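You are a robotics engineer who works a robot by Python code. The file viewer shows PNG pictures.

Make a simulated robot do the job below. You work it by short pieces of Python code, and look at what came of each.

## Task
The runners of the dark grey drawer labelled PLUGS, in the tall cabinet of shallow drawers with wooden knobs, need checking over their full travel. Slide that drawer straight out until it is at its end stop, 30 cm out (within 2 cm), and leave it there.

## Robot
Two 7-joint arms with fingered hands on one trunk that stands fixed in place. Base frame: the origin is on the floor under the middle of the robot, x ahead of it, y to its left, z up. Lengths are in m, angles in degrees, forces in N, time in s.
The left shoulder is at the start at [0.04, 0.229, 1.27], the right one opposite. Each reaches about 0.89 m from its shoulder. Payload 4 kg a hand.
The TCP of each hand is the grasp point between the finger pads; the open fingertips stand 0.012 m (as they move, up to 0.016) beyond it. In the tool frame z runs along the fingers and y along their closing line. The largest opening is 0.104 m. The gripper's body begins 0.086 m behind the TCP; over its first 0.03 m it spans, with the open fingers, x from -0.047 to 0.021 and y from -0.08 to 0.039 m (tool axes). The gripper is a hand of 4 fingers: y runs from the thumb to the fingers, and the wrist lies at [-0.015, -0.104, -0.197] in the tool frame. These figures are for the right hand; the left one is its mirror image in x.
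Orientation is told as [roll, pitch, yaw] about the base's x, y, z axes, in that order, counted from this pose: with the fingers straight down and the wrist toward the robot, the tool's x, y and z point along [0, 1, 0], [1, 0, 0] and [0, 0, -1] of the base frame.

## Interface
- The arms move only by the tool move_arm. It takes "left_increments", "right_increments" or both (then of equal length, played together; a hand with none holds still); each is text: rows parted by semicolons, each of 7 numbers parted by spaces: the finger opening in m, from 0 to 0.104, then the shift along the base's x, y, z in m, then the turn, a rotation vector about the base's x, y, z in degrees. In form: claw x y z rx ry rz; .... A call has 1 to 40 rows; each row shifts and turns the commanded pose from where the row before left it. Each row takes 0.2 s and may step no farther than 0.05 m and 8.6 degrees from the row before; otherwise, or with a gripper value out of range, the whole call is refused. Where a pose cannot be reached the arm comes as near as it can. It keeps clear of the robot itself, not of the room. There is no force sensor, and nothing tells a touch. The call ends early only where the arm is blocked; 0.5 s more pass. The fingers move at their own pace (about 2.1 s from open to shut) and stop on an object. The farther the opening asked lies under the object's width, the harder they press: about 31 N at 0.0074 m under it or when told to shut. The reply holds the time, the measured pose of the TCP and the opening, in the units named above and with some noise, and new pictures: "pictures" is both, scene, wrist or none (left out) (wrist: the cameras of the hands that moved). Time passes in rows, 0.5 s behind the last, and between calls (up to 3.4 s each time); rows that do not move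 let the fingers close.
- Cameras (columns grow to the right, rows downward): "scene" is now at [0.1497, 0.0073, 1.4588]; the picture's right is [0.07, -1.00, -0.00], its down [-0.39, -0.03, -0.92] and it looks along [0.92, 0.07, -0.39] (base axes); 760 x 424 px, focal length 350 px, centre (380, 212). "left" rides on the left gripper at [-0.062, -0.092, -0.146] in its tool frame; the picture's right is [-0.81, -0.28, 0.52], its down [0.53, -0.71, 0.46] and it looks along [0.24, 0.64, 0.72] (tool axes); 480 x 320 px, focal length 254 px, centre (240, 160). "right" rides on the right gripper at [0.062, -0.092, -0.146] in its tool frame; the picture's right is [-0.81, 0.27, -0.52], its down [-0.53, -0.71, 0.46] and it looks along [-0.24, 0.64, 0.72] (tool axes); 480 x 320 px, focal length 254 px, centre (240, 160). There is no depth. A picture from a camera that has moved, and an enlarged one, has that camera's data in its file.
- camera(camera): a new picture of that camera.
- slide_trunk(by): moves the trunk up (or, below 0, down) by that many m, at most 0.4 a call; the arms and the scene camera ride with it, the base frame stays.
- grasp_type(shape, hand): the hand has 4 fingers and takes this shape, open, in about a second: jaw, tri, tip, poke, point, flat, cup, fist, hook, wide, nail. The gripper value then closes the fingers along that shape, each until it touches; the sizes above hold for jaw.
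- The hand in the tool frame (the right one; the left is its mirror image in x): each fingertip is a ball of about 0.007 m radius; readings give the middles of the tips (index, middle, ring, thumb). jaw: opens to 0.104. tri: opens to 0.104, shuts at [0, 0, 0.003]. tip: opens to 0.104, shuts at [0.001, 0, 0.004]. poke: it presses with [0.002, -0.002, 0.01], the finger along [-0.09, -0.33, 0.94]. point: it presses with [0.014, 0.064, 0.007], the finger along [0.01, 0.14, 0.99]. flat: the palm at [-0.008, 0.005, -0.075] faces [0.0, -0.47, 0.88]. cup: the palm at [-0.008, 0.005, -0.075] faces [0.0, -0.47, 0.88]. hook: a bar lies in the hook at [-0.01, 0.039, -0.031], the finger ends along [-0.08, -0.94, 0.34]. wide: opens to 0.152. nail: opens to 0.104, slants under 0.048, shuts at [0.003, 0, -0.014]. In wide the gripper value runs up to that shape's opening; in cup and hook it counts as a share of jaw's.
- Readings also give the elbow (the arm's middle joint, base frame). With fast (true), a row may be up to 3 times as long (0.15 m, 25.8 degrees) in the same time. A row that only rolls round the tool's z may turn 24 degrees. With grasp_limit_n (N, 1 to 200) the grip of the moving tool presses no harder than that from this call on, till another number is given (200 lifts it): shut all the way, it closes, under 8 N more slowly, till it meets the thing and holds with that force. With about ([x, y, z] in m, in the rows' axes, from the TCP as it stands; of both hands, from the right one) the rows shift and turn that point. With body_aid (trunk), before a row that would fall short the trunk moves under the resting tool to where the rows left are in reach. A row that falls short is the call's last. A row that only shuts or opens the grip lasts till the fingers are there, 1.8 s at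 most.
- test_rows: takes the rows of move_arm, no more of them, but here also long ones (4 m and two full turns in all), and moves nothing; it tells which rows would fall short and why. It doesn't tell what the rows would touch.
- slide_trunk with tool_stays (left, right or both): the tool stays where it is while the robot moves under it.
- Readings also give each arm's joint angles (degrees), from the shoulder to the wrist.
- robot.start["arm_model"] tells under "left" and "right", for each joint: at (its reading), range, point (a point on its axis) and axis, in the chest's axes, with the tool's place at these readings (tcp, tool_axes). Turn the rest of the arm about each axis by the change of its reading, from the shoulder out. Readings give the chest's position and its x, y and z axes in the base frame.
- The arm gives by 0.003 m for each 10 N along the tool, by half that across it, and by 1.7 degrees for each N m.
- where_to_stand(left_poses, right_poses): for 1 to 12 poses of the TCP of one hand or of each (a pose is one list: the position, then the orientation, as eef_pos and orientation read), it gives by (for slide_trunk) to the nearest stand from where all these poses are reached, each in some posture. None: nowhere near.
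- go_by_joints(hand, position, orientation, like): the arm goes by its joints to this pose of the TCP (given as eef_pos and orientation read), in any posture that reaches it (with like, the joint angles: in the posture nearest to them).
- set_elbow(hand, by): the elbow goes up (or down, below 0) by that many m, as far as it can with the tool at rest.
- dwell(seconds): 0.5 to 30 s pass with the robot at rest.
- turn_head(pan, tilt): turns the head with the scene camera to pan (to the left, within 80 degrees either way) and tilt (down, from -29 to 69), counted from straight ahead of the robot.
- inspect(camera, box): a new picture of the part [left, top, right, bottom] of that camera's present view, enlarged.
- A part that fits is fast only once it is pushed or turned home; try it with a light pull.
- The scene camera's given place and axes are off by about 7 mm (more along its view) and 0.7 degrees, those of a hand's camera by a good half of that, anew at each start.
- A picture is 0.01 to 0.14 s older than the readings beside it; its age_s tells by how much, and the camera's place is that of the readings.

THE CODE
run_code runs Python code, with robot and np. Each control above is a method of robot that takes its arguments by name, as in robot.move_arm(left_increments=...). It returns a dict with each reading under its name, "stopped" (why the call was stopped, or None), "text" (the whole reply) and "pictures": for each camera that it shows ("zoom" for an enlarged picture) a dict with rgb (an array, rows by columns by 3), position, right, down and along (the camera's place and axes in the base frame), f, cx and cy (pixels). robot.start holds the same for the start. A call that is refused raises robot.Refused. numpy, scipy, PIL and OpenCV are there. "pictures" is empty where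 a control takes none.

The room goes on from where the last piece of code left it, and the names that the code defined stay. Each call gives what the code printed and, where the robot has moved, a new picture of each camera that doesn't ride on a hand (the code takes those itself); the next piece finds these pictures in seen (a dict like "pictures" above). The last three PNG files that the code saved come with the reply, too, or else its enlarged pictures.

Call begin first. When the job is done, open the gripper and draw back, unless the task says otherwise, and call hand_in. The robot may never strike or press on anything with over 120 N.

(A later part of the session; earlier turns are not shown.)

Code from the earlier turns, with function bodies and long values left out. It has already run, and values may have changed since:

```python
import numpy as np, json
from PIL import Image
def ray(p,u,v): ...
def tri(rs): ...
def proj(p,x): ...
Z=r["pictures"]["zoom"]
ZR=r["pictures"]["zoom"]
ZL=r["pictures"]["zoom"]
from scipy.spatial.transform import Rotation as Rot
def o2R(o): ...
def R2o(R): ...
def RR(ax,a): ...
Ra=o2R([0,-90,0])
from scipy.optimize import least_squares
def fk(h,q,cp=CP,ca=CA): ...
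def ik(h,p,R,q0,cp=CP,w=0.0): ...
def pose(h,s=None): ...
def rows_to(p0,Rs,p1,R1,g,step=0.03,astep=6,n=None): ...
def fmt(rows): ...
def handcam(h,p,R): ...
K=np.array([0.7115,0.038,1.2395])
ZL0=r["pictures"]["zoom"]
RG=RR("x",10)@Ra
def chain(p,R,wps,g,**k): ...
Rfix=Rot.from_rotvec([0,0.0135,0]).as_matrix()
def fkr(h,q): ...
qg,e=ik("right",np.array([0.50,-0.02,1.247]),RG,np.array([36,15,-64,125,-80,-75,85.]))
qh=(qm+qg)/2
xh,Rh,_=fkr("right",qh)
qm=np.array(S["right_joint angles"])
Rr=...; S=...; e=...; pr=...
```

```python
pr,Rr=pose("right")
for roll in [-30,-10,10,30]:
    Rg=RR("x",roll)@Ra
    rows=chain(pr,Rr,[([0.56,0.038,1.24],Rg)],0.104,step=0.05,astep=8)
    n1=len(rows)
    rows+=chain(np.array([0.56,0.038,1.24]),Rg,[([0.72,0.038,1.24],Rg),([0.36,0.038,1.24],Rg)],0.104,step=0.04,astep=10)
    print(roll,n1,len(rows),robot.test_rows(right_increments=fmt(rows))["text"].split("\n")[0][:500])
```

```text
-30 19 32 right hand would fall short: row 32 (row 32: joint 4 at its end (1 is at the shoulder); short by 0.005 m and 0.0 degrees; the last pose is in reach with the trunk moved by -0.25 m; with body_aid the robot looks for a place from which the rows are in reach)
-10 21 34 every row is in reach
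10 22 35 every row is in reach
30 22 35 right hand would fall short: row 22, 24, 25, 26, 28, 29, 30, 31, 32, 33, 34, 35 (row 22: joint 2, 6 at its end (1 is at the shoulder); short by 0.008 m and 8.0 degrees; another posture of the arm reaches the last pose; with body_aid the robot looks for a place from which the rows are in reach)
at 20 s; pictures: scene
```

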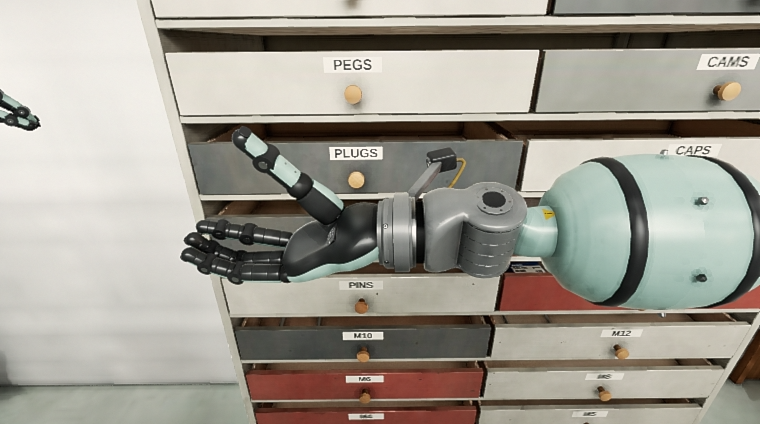

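```python
RG=Ra.copy()
rows=chain(pr,Rr,[([0.56,0.038,1.24],RG)],0.104,step=0.05,astep=6)
p,R=pr.copy(),Rr.copy();mx=[]
for row in rows:
    p=p+row[1:4];R=Rot.from_rotvec(row[4:],degrees=True).as_matrix()@R
    mx.append([(p+R@np.array(v))[0] for v in [[0.062,-0.092,-0.146],[-0.015,-0.104,-0.197],[0,0.07,0.01],[0,-0.07,0.01]]])
print(np.max(mx,0))
t=robot.test_rows(right_increments=fmt(rows+chain(np.array([0.56,0.038,1.24]),RG,[([0.72,0.038,1.24],RG),([0.36,0.038,1.24],RG)],0.104,step=0.06)))["text"];print(len(rows),t)
if "every row" in t and np.max(mx)<0.64:
    S=robot.move_arm(right_increments=fmt(rows),pictures="wrist");print(S["text"])
    Image.fromarray(S["pictures"]["right"]["rgb"]).resize((960,640)).save("right.png")
```

```text
[0.52923894 0.45144326 0.57       0.57041178]
28 every row is in reach
right fingertips at the last pose, as now bent (base frame): [[0.363, 0.045, 1.297], [0.363, 0.028, 1.298], [0.359, 0.011, 1.298], [0.361, 0.039, 1.18]]
time: 25.6
left_eef_pos: [0.5971, 0.5011, 1.321]
left_orientation: [-0.4, -34.6, -54.8]
left_grip_width: 0.1036
left_shape: jaw
left_fingertips: [[-0.0056, 0.0576, 0.0028], [0.0118, 0.0592, 0.0041], [0.028, 0.0598, -0.0003], [0.0005, -0.0592, 0.0014]]
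left_joint angles: [-61.9, 119.0, 71.1, 37.8, 163.7, -85.2, -73.8]
left_elbow: [0.2136, 0.5182, 1.3497]
right_eef_pos: [0.5602, 0.0392, 1.2379]
right_orientation: [-30.9, -89.8, 30.9]
right_grip_width: 0.1039
right_shape: jaw
right_fingertips: [[0.0056, 0.0578, 0.0027], [-0.0103, 0.0588, 0.0041], [-0.0285, 0.0594, -0.0005], [0.0002, -0.0593, 0.0022]]
right_joint angles: [19.4, -6.6, -42.5, 112.6, 89.5, 37.9, -111.0]
right_elbow: [0.1741, -0.1712, 0.9566]
right joints allow a turn about the tool's z of: [50.0, -70.0]
trunk travel left (down, up): [-0.475, 0.032]
chest position: [0.0187, -0.0, 1.2698]
chest axes: [[0.9999, 0.0, -0.0136], [0.0, 1.0, 0.0], [0.0136, 0.0, 0.9999]]
head pan, tilt: [0.0, 25.0]
at 26 s; pictures: scene, right.png
```

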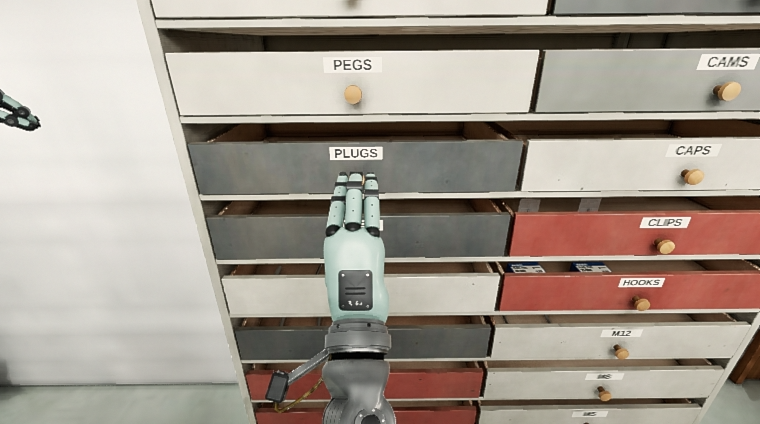

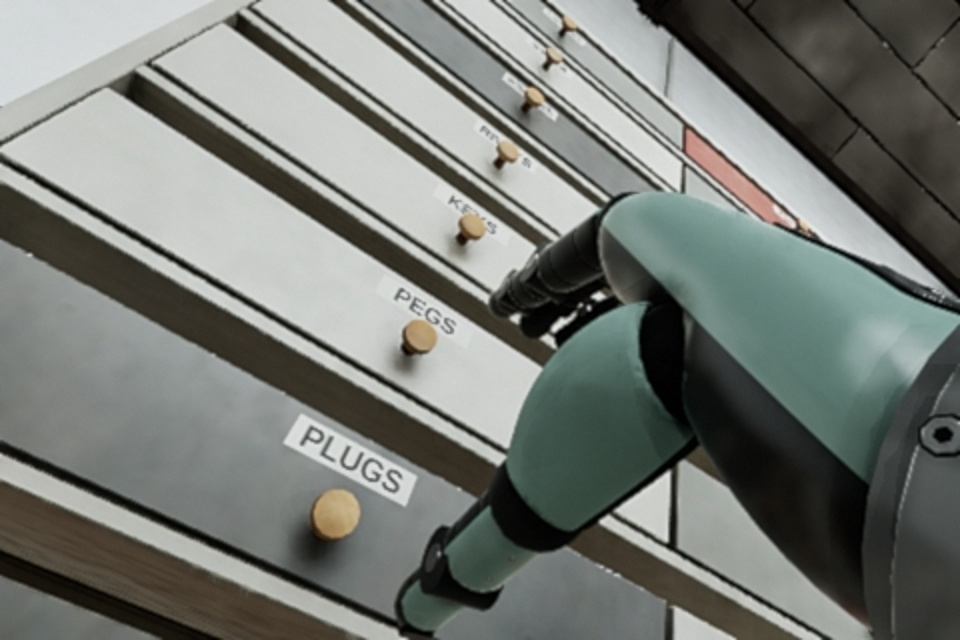

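```python
def zoom(cam,x,half,name=None,up=2):
    p=robot.camera(camera=cam)["pictures"][cam]
    u,v=proj(p,x); W,H=p["rgb"].shape[1],p["rgb"].shape[0]
    hh=half*H/W
    u=np.clip(u,half,W-half);v=np.clip(v,hh,H-hh)
    z=robot.inspect(camera=cam,box=[int(u-half),int(v-hh),int(u+half),int(v+hh)])["pictures"]["zoom"]
    if name: Image.fromarray(z["rgb"]).resize((z["rgb"].shape[1]*up,z["rgb"].shape[0]*up),Image.BICUBIC).save(name)
    return z
ZR1=zoom("right",K,45,"zr.png"); print(proj(ZR1,K)*2)
S=robot.grasp_type(shape="tri",hand="right");print(S["right_fingertips"])
for g in [0.06,0.045,0.028,0.014]:
    S=robot.move_arm(right_increments=fmt([[g,0,0,0,0,0,0]]),pictures="none");print(g,S["right_grip_width"],S["right_fingertips"])
    if g==0.028:
        pr,Rr=pose("right")
        zoom("left",pr-[0.03,0,0],60,"zl.png"); zoom("right",pr,120,"zr2.png")
S=robot.move_arm(right_increments=fmt([[0.055,0,0,0,0,0,0]]),pictures="none");print(S["right_grip_width"],S["right_fingertips"],S["right_eef_pos"])
```

```text
[487.9735455  326.57336841]
[[0.0071, 0.0577, 0.0039], [-0.0083, 0.0587, 0.0036], [-0.0252, -0.008, -0.0507], [-0.0003, -0.0602, 0.0019]]
0.06 0.0597 [[0.0091, 0.0371, 0.0039], [-0.0078, 0.0373, 0.0044], [-0.0253, -0.0071, -0.0545], [-0.0006, -0.0383, 0.0026]]
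0.045 0.0457 [[0.0092, 0.0305, 0.0039], [-0.0085, 0.0292, 0.0039], [-0.0248, -0.0068, -0.0566], [0.0004, -0.03, 0.0029]]
0.028 0.0286 [[0.0085, 0.0206, 0.0038], [-0.0096, 0.0208, 0.0037], [-0.025, -0.0068, -0.056], [0.0003, -0.021, 0.0031]]
0.014 0.0138 [[0.0087, 0.014, 0.0043], [-0.0087, 0.0136, 0.0042], [-0.025, -0.0068, -0.056], [-0.0001, -0.0136, 0.0034]]
0.0533 [[0.0089, 0.0335, 0.0043], [-0.0089, 0.034, 0.0036], [-0.025, -0.0068, -0.056], [0.0, -0.035, 0.0032]] [0.56, 0.0393, 1.2379]
at 33 s; pictures: scene, zr.png, zl.png, zr2.png
```

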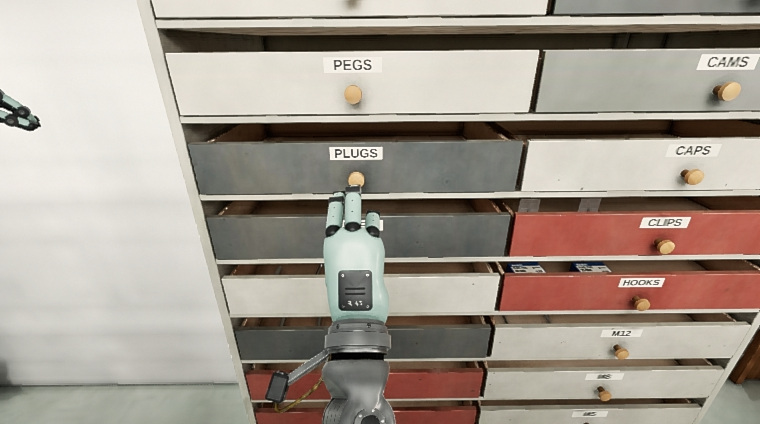

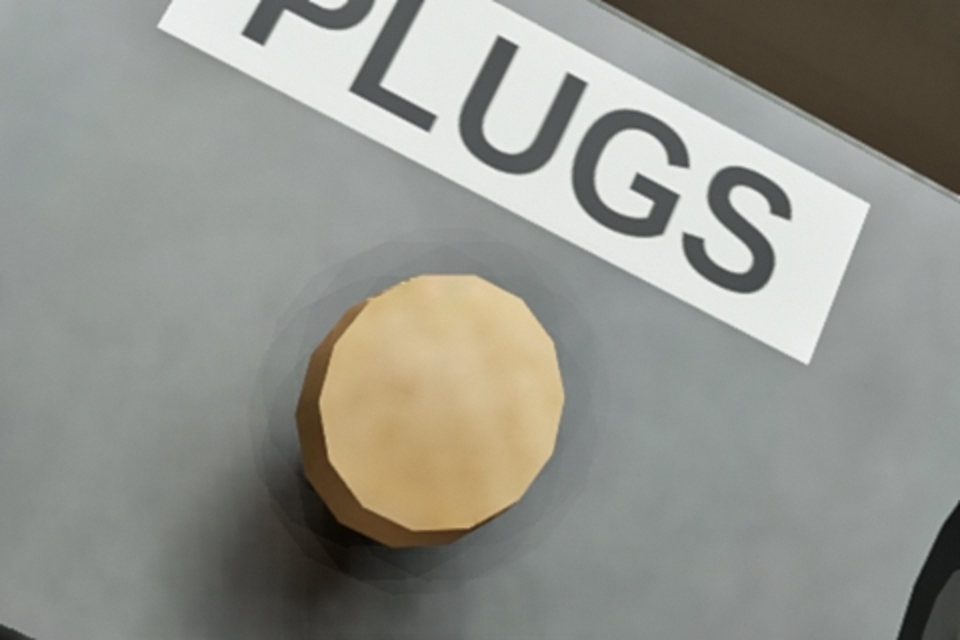

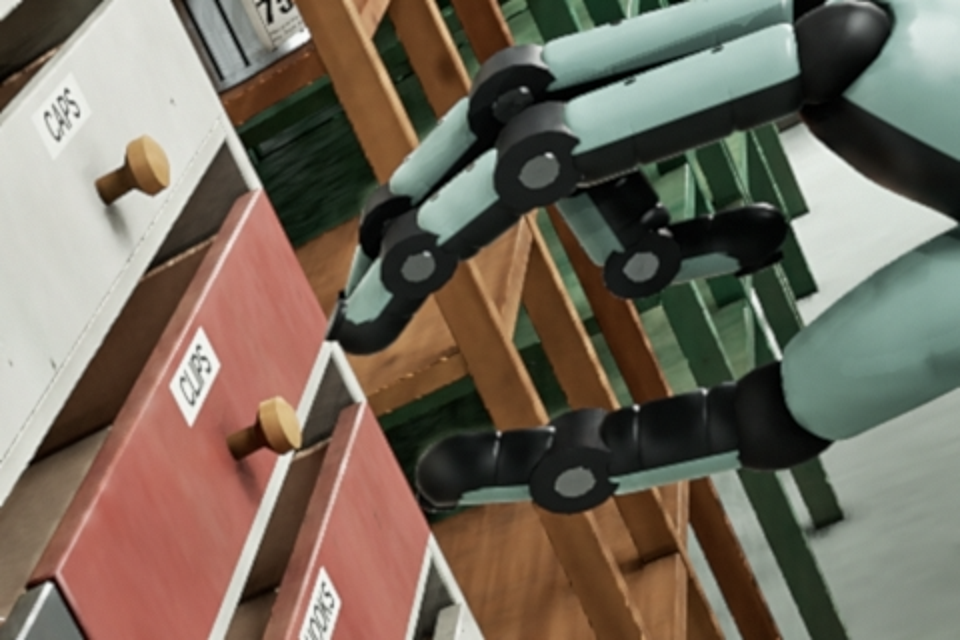

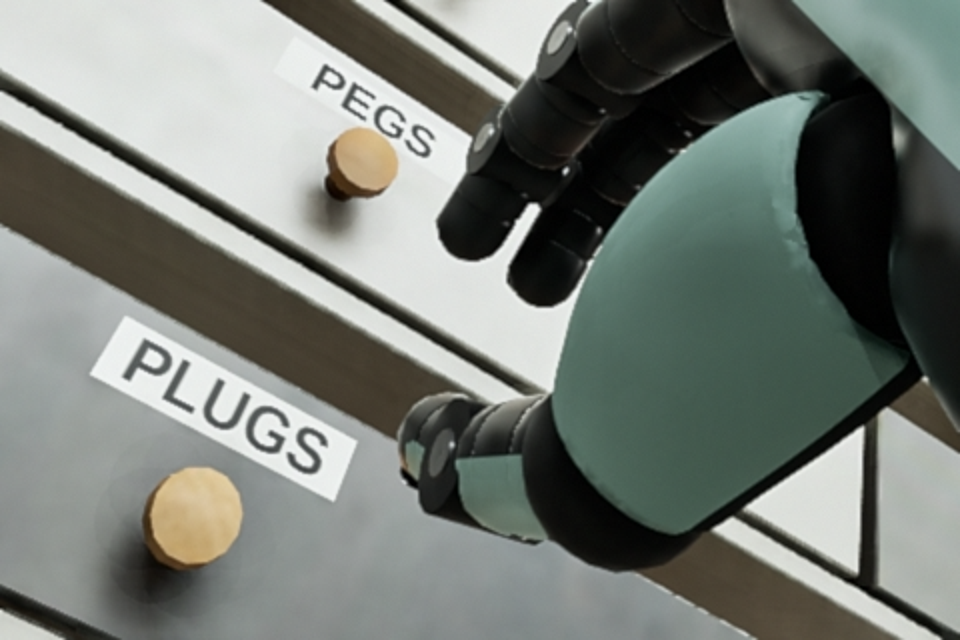

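```python
views=[("scene",Z),("right",ZR),("left",ZL),("left",ZL0),("right",ZR1)]
def go(h,p1,R1,g,step=0.02,astep=5,**k):
    global S
    p,R=pose(h)
    S=robot.move_arm(**{h+"_increments":fmt(rows_to(p,R,p1,R1,g,step,astep))},pictures="none",**k)
    if S["stopped"]: print("STOPPED",S["stopped"])
    return S
Lc=np.array([0.73,0.038,1.255])
new=[]
for p1,R1 in [([0.60,0.10,1.22],RG),([0.60,0.0,1.20],RR("x",-25)@RG),([0.62,0.038,1.20],RR("x",15)@RG),([0.64,0.038,1.232],RG)]:
    go("right",p1,R1,0.055); S=robot.dwell(seconds=0.5)
    z=zoom("right",Lc,75); new.append(z); print(S["right_eef_pos"],S["right_joint angles"])
views+=[("right",z) for z in new]
Image.fromarray(np.vstack([np.hstack([new[0]["rgb"],new[1]["rgb"]]),np.hstack([new[2]["rgb"],new[3]["rgb"]])])).resize((1440,960),Image.BICUBIC).save("four.png")
```

```text
[0.5999, 0.1011, 1.2207] [35.2, -5.1, -55.3, 94.5, 89.6, 55.3, -98.4]
[0.6002, -0.0017, 1.2002] [35.8, 20.3, -54.6, 113.3, 110.0, 43.2, -120.6]
[0.6191, 0.0386, 1.201] [33.0, -1.1, -51.6, 95.1, 88.4, 60.1, -82.0]
[0.6398, 0.038, 1.2316] [37.8, 2.5, -50.4, 97.4, 96.3, 51.1, -96.9]
at 41 s; pictures: scene, four.png
```

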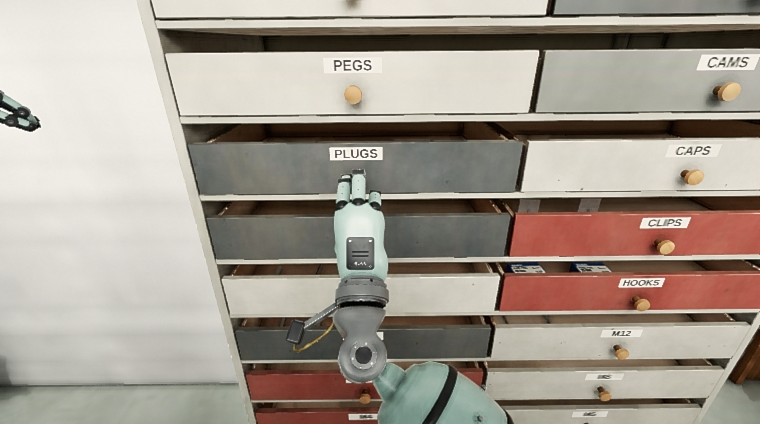

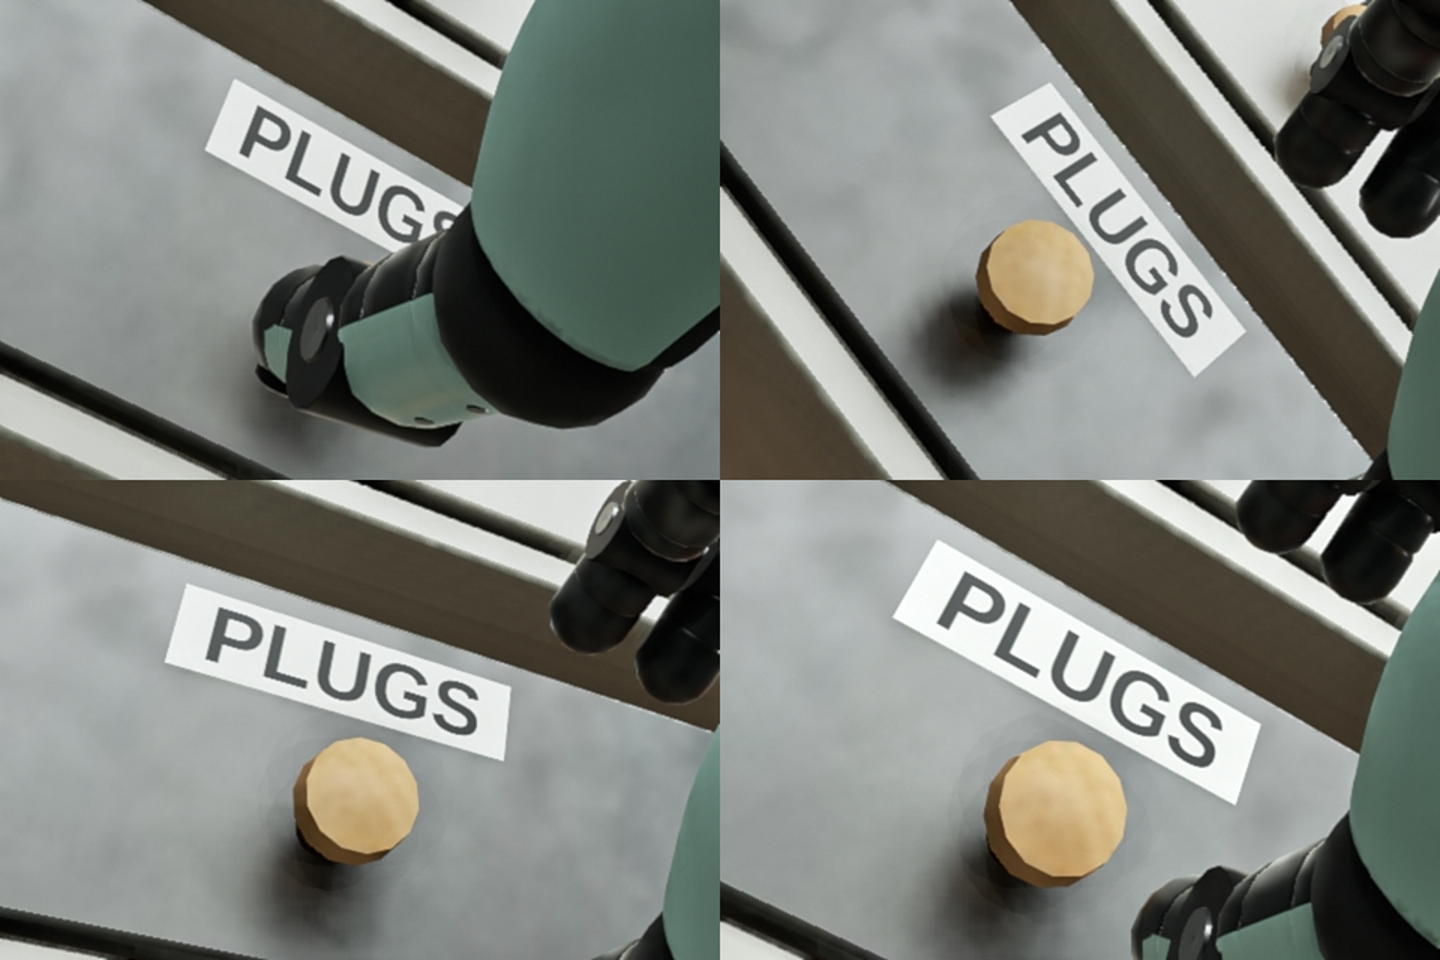

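```python
def sc(d,k,ox=0,oy=0): return {n:((u-ox)/k,(v-oy)/k) for n,(u,v) in d.items()}
obs=[dict(F=(362,248),TL=(273,129),BL=(274,173),TR=(458,131),BR=(457,175)),
 dict(F=(208,175),TR=(439,103),BR=(418,153)),
 dict(F=(261,97),BL=(47,82),TL=(19,12)),
 sc(dict(F=(480,343),TL=(183,273),BL=(239,363),TR=(326,109),BR=(375,192)),2),
 sc(dict(F=(442,403),BL=(157,27),TR=(871,206),BR=(808,365)),2),
 sc(dict(TL=(234,78),BL=(205,150)),1.5),
 sc(dict(TL=(1051,83),BL=(990,116),TR=(1246,331),BR=(1195,377),F=(1040,272)),1.5,720,0),
 sc(dict(TL=(187,583),BL=(164,661),TR=(512,687),BR=(504,761),F=(363,796)),1.5,0,480),
 sc(dict(TL=(937,540),BL=(892,617),TR=(1261,724),BR=(1237,805),F=(1063,809)),1.5,720,480)]
names=["F","TL","BL","TR","BR"]; cams=["scene","left","right"]
def corr(p,e):
    B=np.array([p["right"],p["down"],p["along"]]).T
    B2=B@Rot.from_rotvec(e[3:]).as_matrix()
    q=dict(p); q["position"]=np.array(p["position"])+B@e[:3]; q["right"],q["down"],q["along"]=B2.T
    return q
sig={"scene":[0.005,0.005,0.008]+[np.radians(0.6)]*3,"left":[0.003]*3+[np.radians(0.35)]*3,"right":[0.003]*3+[np.radians(0.35)]*3}
def res(x):
    X=dict(zip(names,x[:15].reshape(5,3)));E=dict(zip(cams,x[15:].reshape(3,6)));r=[]
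    for (c,p),o in zip(views,obs):
        q=corr(p,E[c])
        for n,uv in o.items(): r+=list((proj(q,X[n])-uv)/p["f"]/0.002)
    for c in cams: r+=list(E[c]/sig[c])
    return np.array(r)
x0=np.r_[K,[0.737,0.083,1.29],[0.737,0.083,1.27],[0.737,-0.007,1.29],[0.737,-0.007,1.27],np.zeros(18)]
s=least_squares(res,x0,x_scale=0.001);X=dict(zip(names,s.x[:15].reshape(5,3)));E=dict(zip(cams,s.x[15:].reshape(3,6)))
cov=np.linalg.inv(s.jac.T@s.jac)
for n in names: print(n,X[n].round(4))
print("sd F",np.sqrt(np.diag(cov))[:3].round(4),"rms",np.sqrt(np.mean(s.fun**2)))
for c in cams: print(c,E[c][:3].round(4),np.degrees(E[c][3:]).round(2))
pr,Rr=pose("right")
for i in (0,1,3): print("tip",i,(proj(corr(new[3],E["right"]),pr+Rr@np.array(S["right_fingertips"][i]))*1.5+[720,480]).round(0),(proj(new[3],pr+Rr@np.array(S["right_fingertips"][i]))*1.5+[720,480]).round(0))
zl=zoom("left",[0.68,0.038,1.235],48,"zl.png")
for i in (0,1,3): print("left view tip",i,(proj(corr(zl,E["left"]),pr+Rr@np.array(S["right_fingertips"][i]))*2).round(0))
print(proj(corr(zl,E["left"]),X["F"])*2)
```

```text
F [0.7162 0.0395 1.2358]
TL [0.7414 0.0845 1.2875]
BL [0.7409 0.0845 1.2654]
TR [ 0.741  -0.0052  1.288 ]
BR [ 0.7407 -0.0053  1.266 ]
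sd F [0.0008 0.0006 0.0006] rms 0.4819434073416158
scene [0.0001 0.0012 0.0075] [-0.22  0.03  0.09]
left [0.     0.0009 0.0021] [ 0.04 -0.05 -0.14]
right [ 0.0023 -0.0042  0.0024] [-0.04 -0.46 -0.05]
tip 0 [1265.  519.] [1270.  494.]
tip 1 [1355.  571.] [1358.  545.]
tip 3 [1175.  947.] [1185.  909.]
left view tip 0 [581. 135.]
left view tip 1 [603. 101.]
left view tip 3 [748. 398.]
[340.74975451 388.67576737]
at 41 s; pictures: zl.png
```

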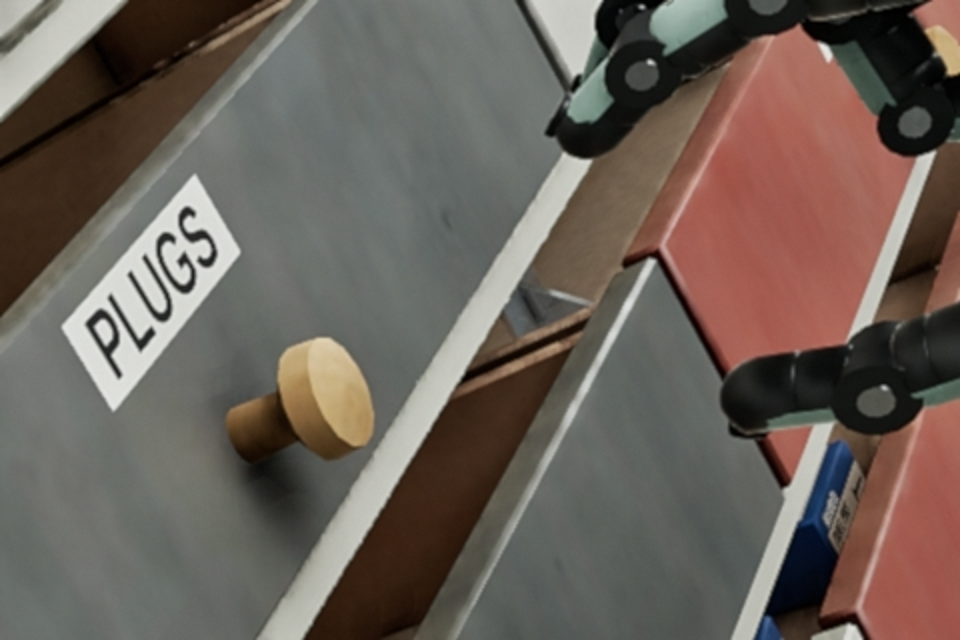

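```python
CK=np.array([0.716,-0.532,1.236])
za=zoom("left",CK,40,"za.png"); zb=zoom("scene",CK,64,"zb.png",up=1)
print(proj(corr(za,E["left"]),CK)*2, proj(corr(zb,E["scene"]),CK))
S0=robot.camera(camera="scene")["pictures"]["scene"]
```

```text
[494.41813812 326.12298449] [401.09017996 196.93823166]
at 41 s; pictures: za.png, zb.png
```

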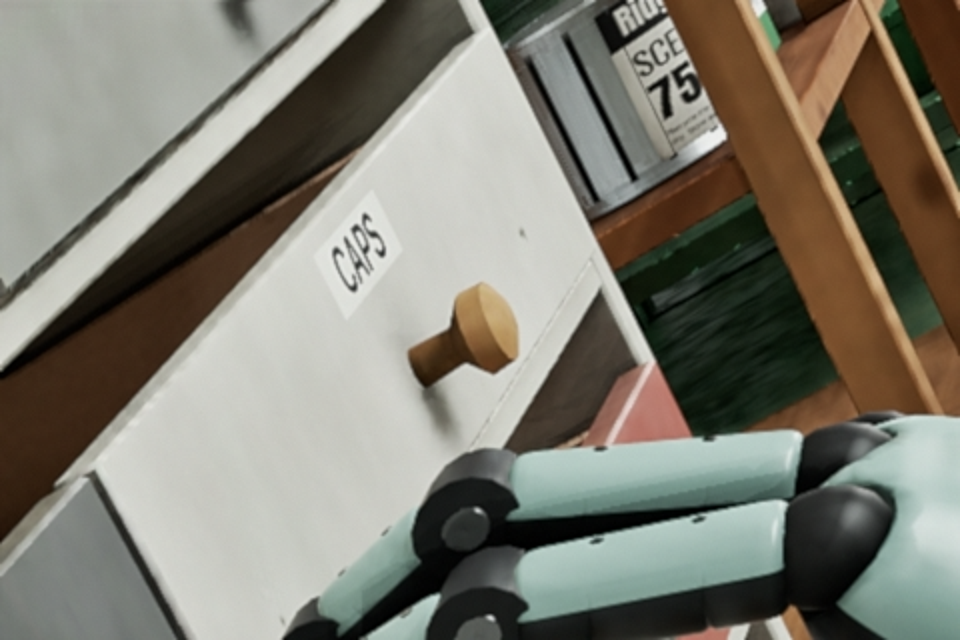

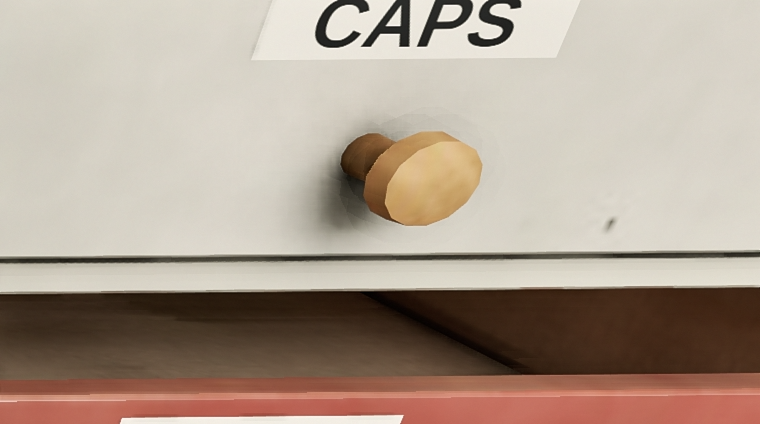

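```python
c,e=tri([ray(corr(za,E["left"]),499/2,321/2),ray(corr(zb,E["scene"]),434,183)]);print(c,e,"yaw",np.degrees(np.arctan2(c[0]-X["F"][0],X["F"][1]-c[1])))
F=X["F"].copy()
go("right",[0.69,F[1],F[2]],RG,0.052,step=0.012);print(S["right_eef_pos"])
go("right",[0.716,F[1],F[2]],RG,0.052,step=0.007);print(S["right_eef_pos"],S["right_orientation"],S["right_fingertips"])
zl=zoom("left",[0.71,0.038,1.235],40,"zl.png"); zr=zoom("right",F,90,"zr.png")
```

```text
[ 0.71710416 -0.54140463  1.23752691] [0.0022, 0.0022] yaw 0.09409335128178536
[0.6905, 0.0389, 1.2351]
[0.7158, 0.0391, 1.2344] [11.1, -89.8, -10.8] [[0.0088, 0.0334, 0.0042], [-0.009, 0.0336, 0.0037], [-0.025, -0.0068, -0.056], [-0.0002, -0.0347, 0.0027]]
at 44 s; pictures: scene, zl.png, zr.png
```

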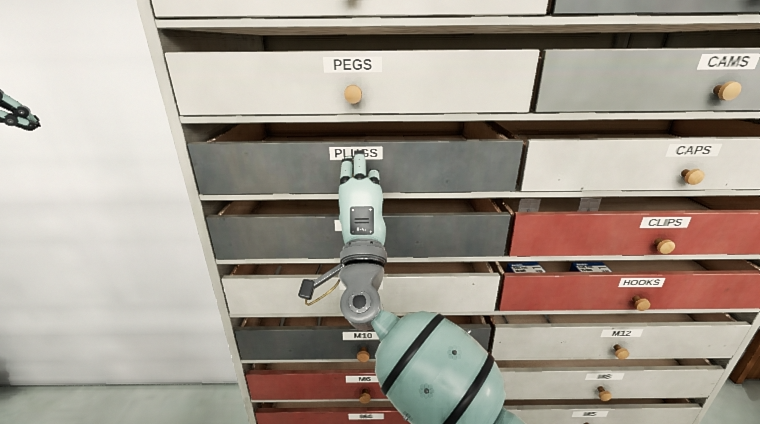

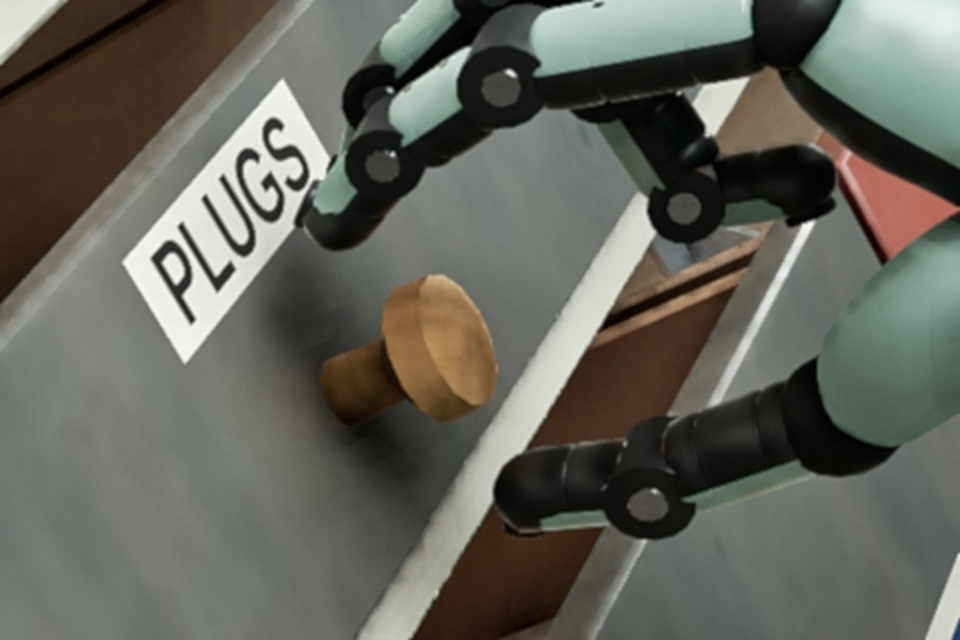

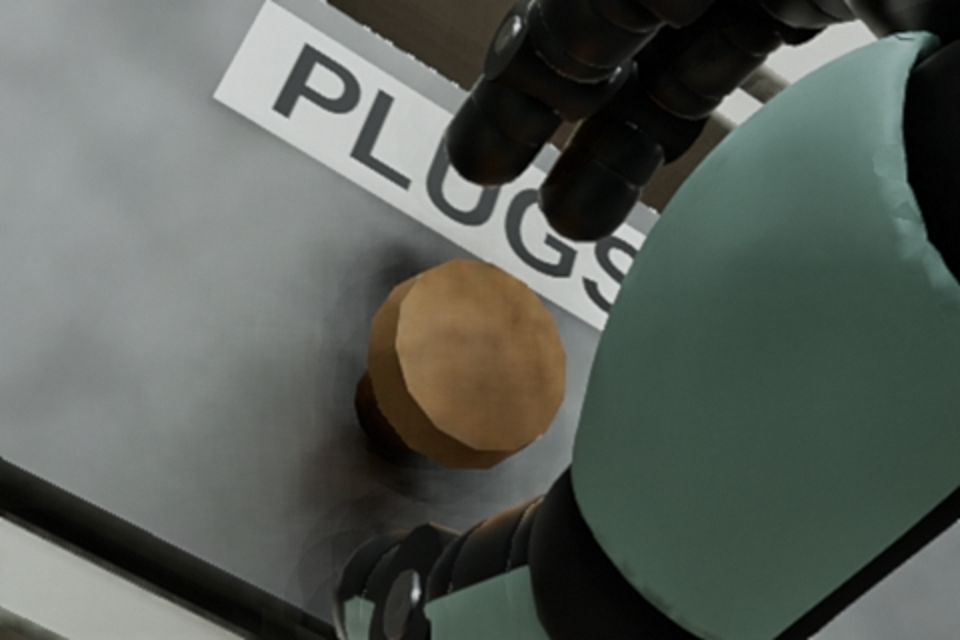

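```python
go("right",[0.7265,F[1],F[2]+0.0005],RG,0.052,step=0.004);print(S["right_eef_pos"],S["right_orientation"])
S=robot.move_arm(right_increments=fmt([[0.036,0,0,0,0,0,0]]),pictures="none");print(S["right_grip_width"],S["right_fingertips"])
S=robot.move_arm(right_increments=fmt([[0.0,0,0,0,0,0,0]]*4),pictures="none");print(S["text"])
zl=zoom("left",[0.71,0.038,1.235],40,"zl.png"); zr=zoom("right",F,90,"zr.png")
```

```text
[0.7275, 0.0403, 1.2379] [150.7, -90.0, -150.9]
0.0354 [[0.0084, 0.025, 0.0054], [-0.0091, 0.0254, 0.0042], [-0.025, -0.0068, -0.056], [0.0001, -0.0258, 0.0034]]
time: 48.3
left_eef_pos: [0.5982, 0.5014, 1.3216]
left_orientation: [-0.4, -34.8, -54.9]
left_grip_width: 0.1036
left_shape: jaw
left_fingertips: [[-0.0056, 0.0576, 0.0028], [0.0118, 0.0592, 0.0041], [0.028, 0.0598, -0.0003], [0.0005, -0.0592, 0.0014]]
left_joint angles: [-61.8, 118.9, 71.0, 37.9, 163.6, -85.2, -73.8]
left_elbow: [0.2145, 0.5157, 1.3509]
right_eef_pos: [0.7305, 0.0357, 1.2364]
right_orientation: [112.1, -89.7, -112.7]
right_grip_width: 0.008
right_shape: tri
right_fingertips: [[0.0096, 0.0081, 0.0025], [-0.0065, 0.0023, 0.0012], [-0.0248, -0.0069, -0.0619], [0.0036, -0.016, 0.0019]]
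right_joint angles: [48.7, -0.5, -48.9, 76.8, 92.7, 48.4, -82.4]
right_elbow: [0.3093, -0.2036, 1.0571]
right joints allow a turn about the tool's z of: [180.0, -80.0]
trunk travel left (down, up): [-0.475, 0.032]
chest position: [0.0189, -0.0007, 1.2687]
chest axes: [[0.9999, 0.0, -0.0149], [0.0, 1.0, 0.0005], [0.0149, -0.0005, 0.9999]]
head pan, tilt: [0.0, 25.0]
at 48 s; pictures: scene, zl.png, zr.png
```

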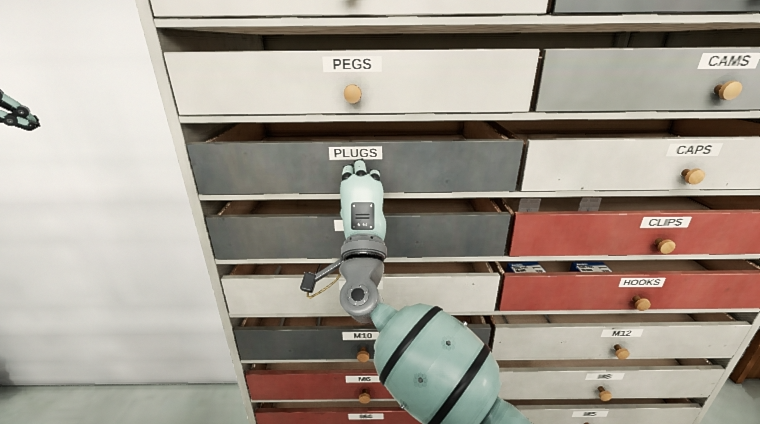

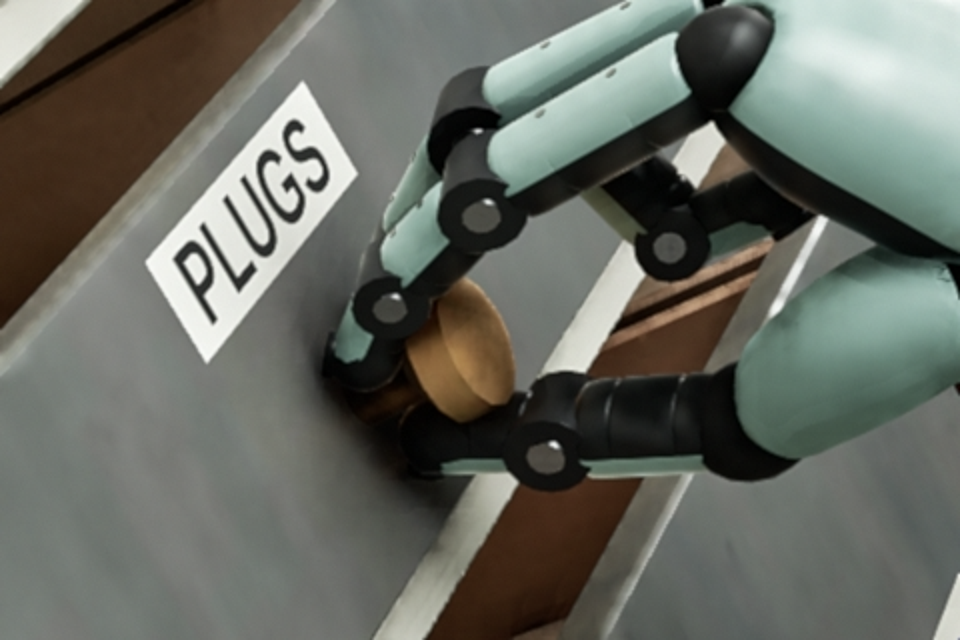

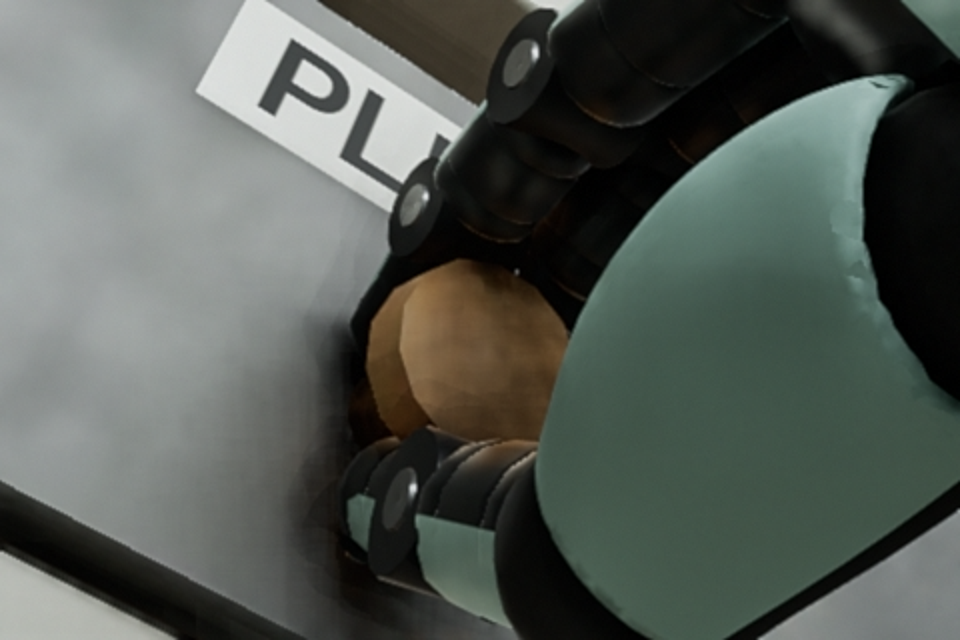

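```python
def pull(d,step=0.005,g=0.0):
    global S
    n=int(np.ceil(abs(d)/step-1e-9))
    S=robot.move_arm(right_increments=fmt([[g,-d/n,0,0,0,0,0]]*n),pictures="none")
    print("stopped",S["stopped"],"tcp",S["right_eef_pos"],"w",S["right_grip_width"],S["right_fingertips"],"chest",S["chest axes"][0],"rot",Rot.from_matrix(pose("right")[1]@RG.T).as_rotvec(degrees=True).round(1))
pull(0.012,0.003)
pull(0.018,0.003)
zl=zoom("left",[0.69,0.038,1.235],48,"zl.png"); zr=zoom("right",pose("right")[0],90,"zr.png")
```

```text
stopped None tcp [0.7195, 0.0371, 1.236] w 0.0086 [[0.0098, 0.0078, 0.0034], [-0.0119, -0.0003, -0.0005], [-0.0252, -0.0035, -0.0656], [0.0001, -0.0146, 0.0024]] chest [0.9999, 0.0, -0.0154] rot [ 0.2 -0.1 -0. ]
stopped None tcp [0.6999, 0.0381, 1.2352] w 0.007 [[0.0101, 0.0084, 0.0035], [-0.0104, 0.0012, 0.0008], [-0.0252, -0.0035, -0.0656], [-0.0001, -0.0158, 0.0018]] chest [0.9999, 0.0, -0.0153] rot [ 0.7 -0.2 -0.5]
at 51 s; pictures: scene, zl.png, zr.png
```

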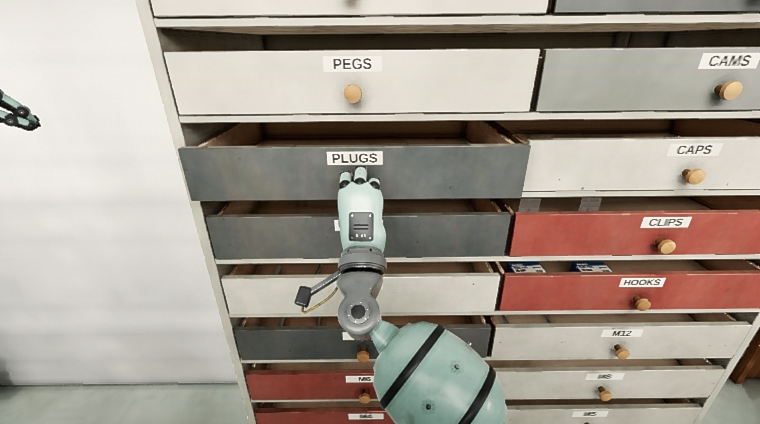

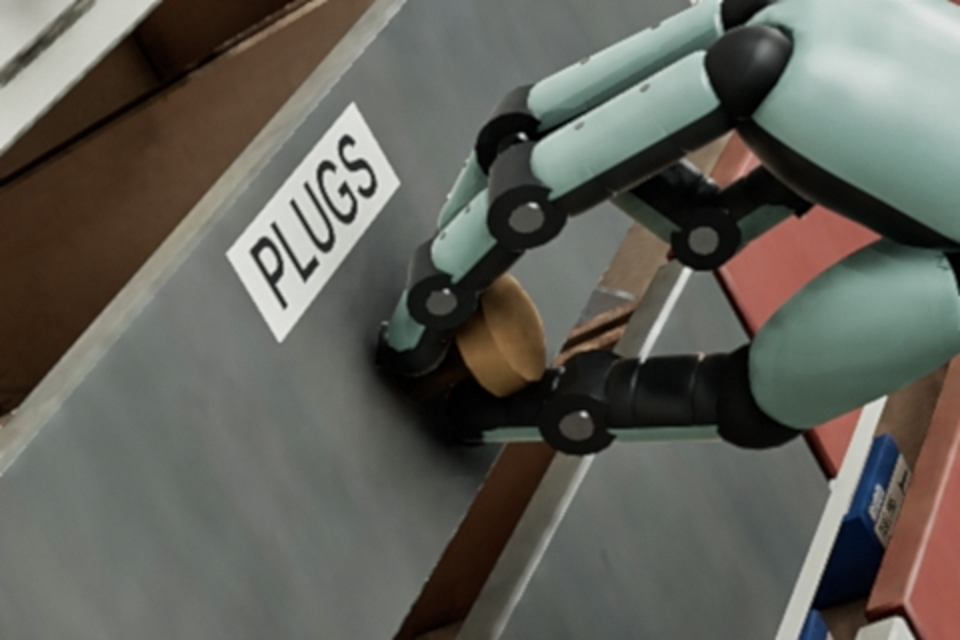

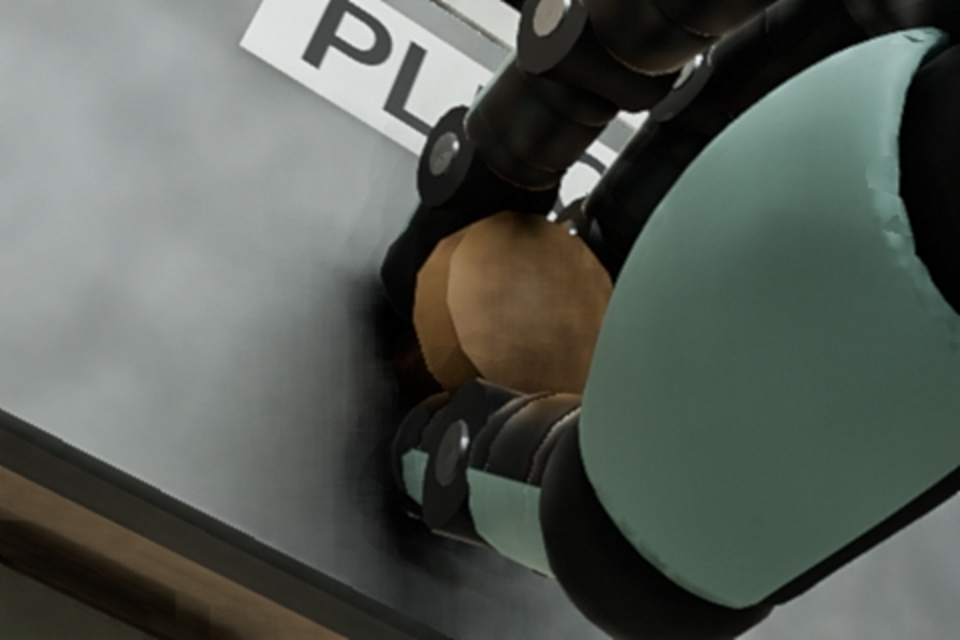

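```python
cmd=0.7275-0.03
for k in range(3):
    pull(0.04,0.005); cmd-=0.04
    lag=S["right_eef_pos"][0]-cmd; print("   lag",round(lag,4),S["right_joint angles"])
    if S["stopped"] or lag>0.009 or S["right_grip_width"]>0.016: break
zl=zoom("left",pose("right")[0],60,"zl.png"); zr=zoom("right",pose("right")[0],90,"zr.png")
```

```text
stopped None tcp [0.6623, 0.0388, 1.2347] w 0.0071 [[0.0096, 0.0077, 0.0035], [-0.0099, 0.0022, 0.001], [-0.0252, -0.0035, -0.0656], [-0.0012, -0.0146, 0.0019]] chest [0.9999, 0.0, -0.0155] rot [ 0.4 -0.1 -0.1]
   lag 0.0048 [40.4, 1.8, -49.8, 93.3, 95.8, 50.4, -94.2]
stopped None tcp [0.6221, 0.0379, 1.2341] w 0.007 [[0.0088, 0.0078, 0.0029], [-0.0093, 0.0012, 0.0013], [-0.0252, -0.0035, -0.0656], [-0.0003, -0.0138, 0.0002]] chest [0.9999, 0.0, -0.0151] rot [ 0.2  0.  -0.5]
   lag 0.0046 [35.9, 2.4, -50.6, 101.2, 96.5, 51.6, -100.6]
stopped None tcp [0.5819, 0.0397, 1.2352] w 0.0081 [[0.0088, 0.0078, 0.0029], [-0.0093, 0.0012, 0.0013], [-0.0252, -0.0035, -0.0656], [-0.0011, -0.0141, 0.0004]] chest [0.9999, 0.0, -0.0156] rot [ 0.1  0.  -0.7]
   lag 0.0044 [32.4, 3.3, -52.8, 108.5, 96.9, 53.8, -105.7]
at 57 s; pictures: scene, zl.png, zr.png
```

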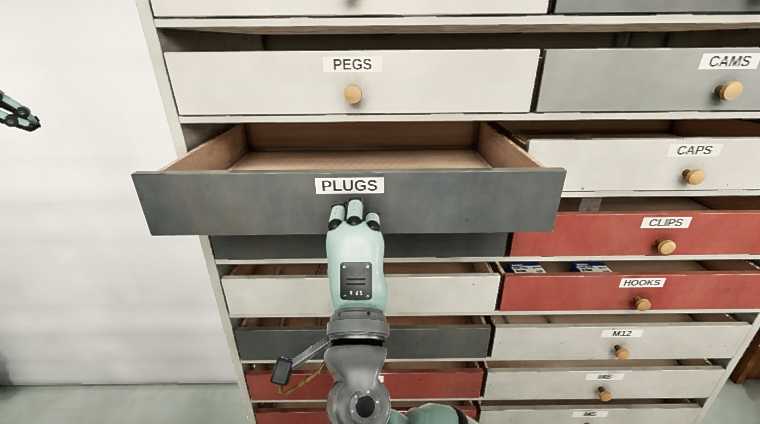

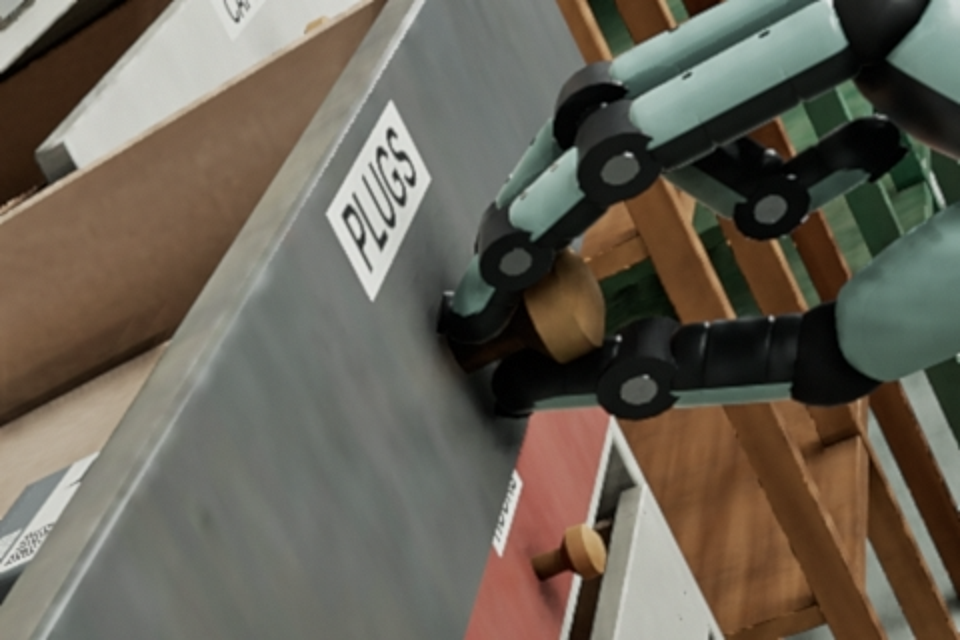

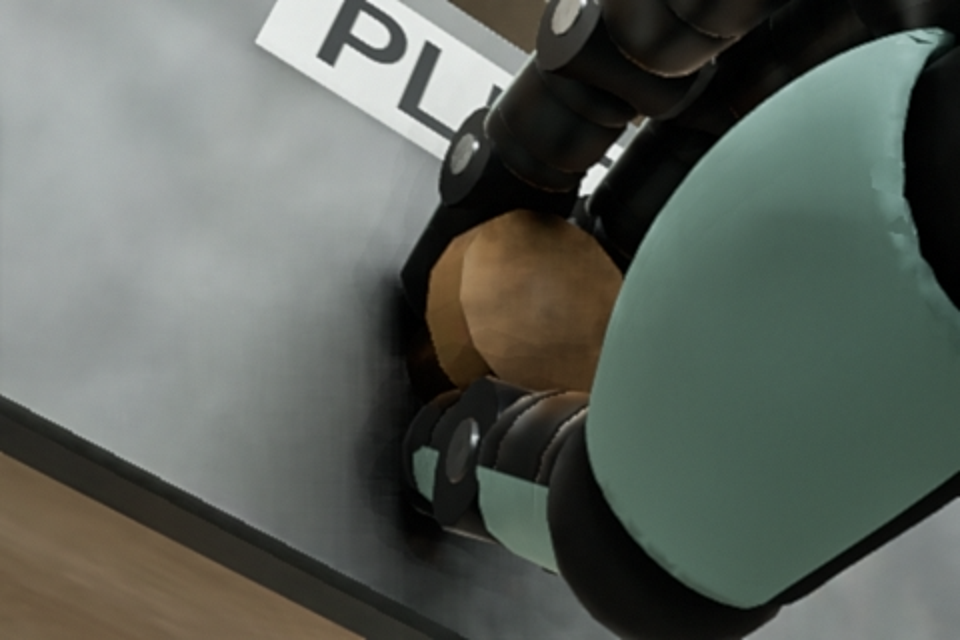

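```python
t=robot.test_rows(right_increments=fmt([[0,-0.02,0,0,0,0,0]]*11))["text"];print(t)
for k in range(3):
    pull(0.04,0.005); cmd-=0.04
    lag=S["right_eef_pos"][0]-cmd; print("   lag",round(lag,4),S["right_joint angles"],S["right_elbow"])
    if S["stopped"] or lag>0.009 or S["right_grip_width"]>0.016: break
zr=zoom("right",pose("right")[0],90,"zr.png")
Image.fromarray(robot.camera(camera="left")["pictures"]["left"]["rgb"]).resize((960,640)).save("left.png")
```

```text
every row is in reach
right fingertips at the last pose, as now bent (base frame): [[0.36, 0.049, 1.246], [0.358, 0.031, 1.24], [0.291, 0.015, 1.234], [0.358, 0.039, 1.224]]
stopped None tcp [0.5417, 0.0387, 1.2351] w 0.008 [[0.0088, 0.0078, 0.0029], [-0.0093, 0.0012, 0.0013], [-0.0252, -0.0035, -0.0656], [-0.0011, -0.0141, 0.0004]] chest [0.9999, 0.0, -0.0151] rot [ 0.1 -0.  -0.6]
   lag 0.0042 [28.4, 3.5, -55.0, 114.9, 95.6, 55.4, -110.3] [0.2162, -0.2264, 0.9742]
stopped None tcp [0.5023, 0.0387, 1.2347] w 0.0076 [[0.0088, 0.0078, 0.0029], [-0.0093, 0.0012, 0.0013], [-0.0252, -0.0035, -0.0656], [-0.0011, -0.0141, 0.0004]] chest [0.9999, 0.0, -0.0152] rot [ 0.2 -0.  -0.4]
   lag 0.0048 [25.2, 4.0, -58.2, 120.7, 94.4, 57.6, -114.5] [0.203, -0.2267, 0.9607]
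stopped None tcp [0.4616, 0.038, 1.2345] w 0.0075 [[0.0079, 0.0079, 0.0028], [-0.0093, 0.0012, 0.0013], [-0.0252, -0.0035, -0.0656], [-0.0011, -0.0141, 0.0004]] chest [0.9999, 0.0, -0.015] rot [ 0.2 -0.  -0.5]
   lag 0.0041 [21.4, 3.9, -61.8, 125.9, 91.5, 59.1, -118.4] [0.1786, -0.2268, 0.9549]
at 63 s; pictures: scene, zr.png, left.png
```

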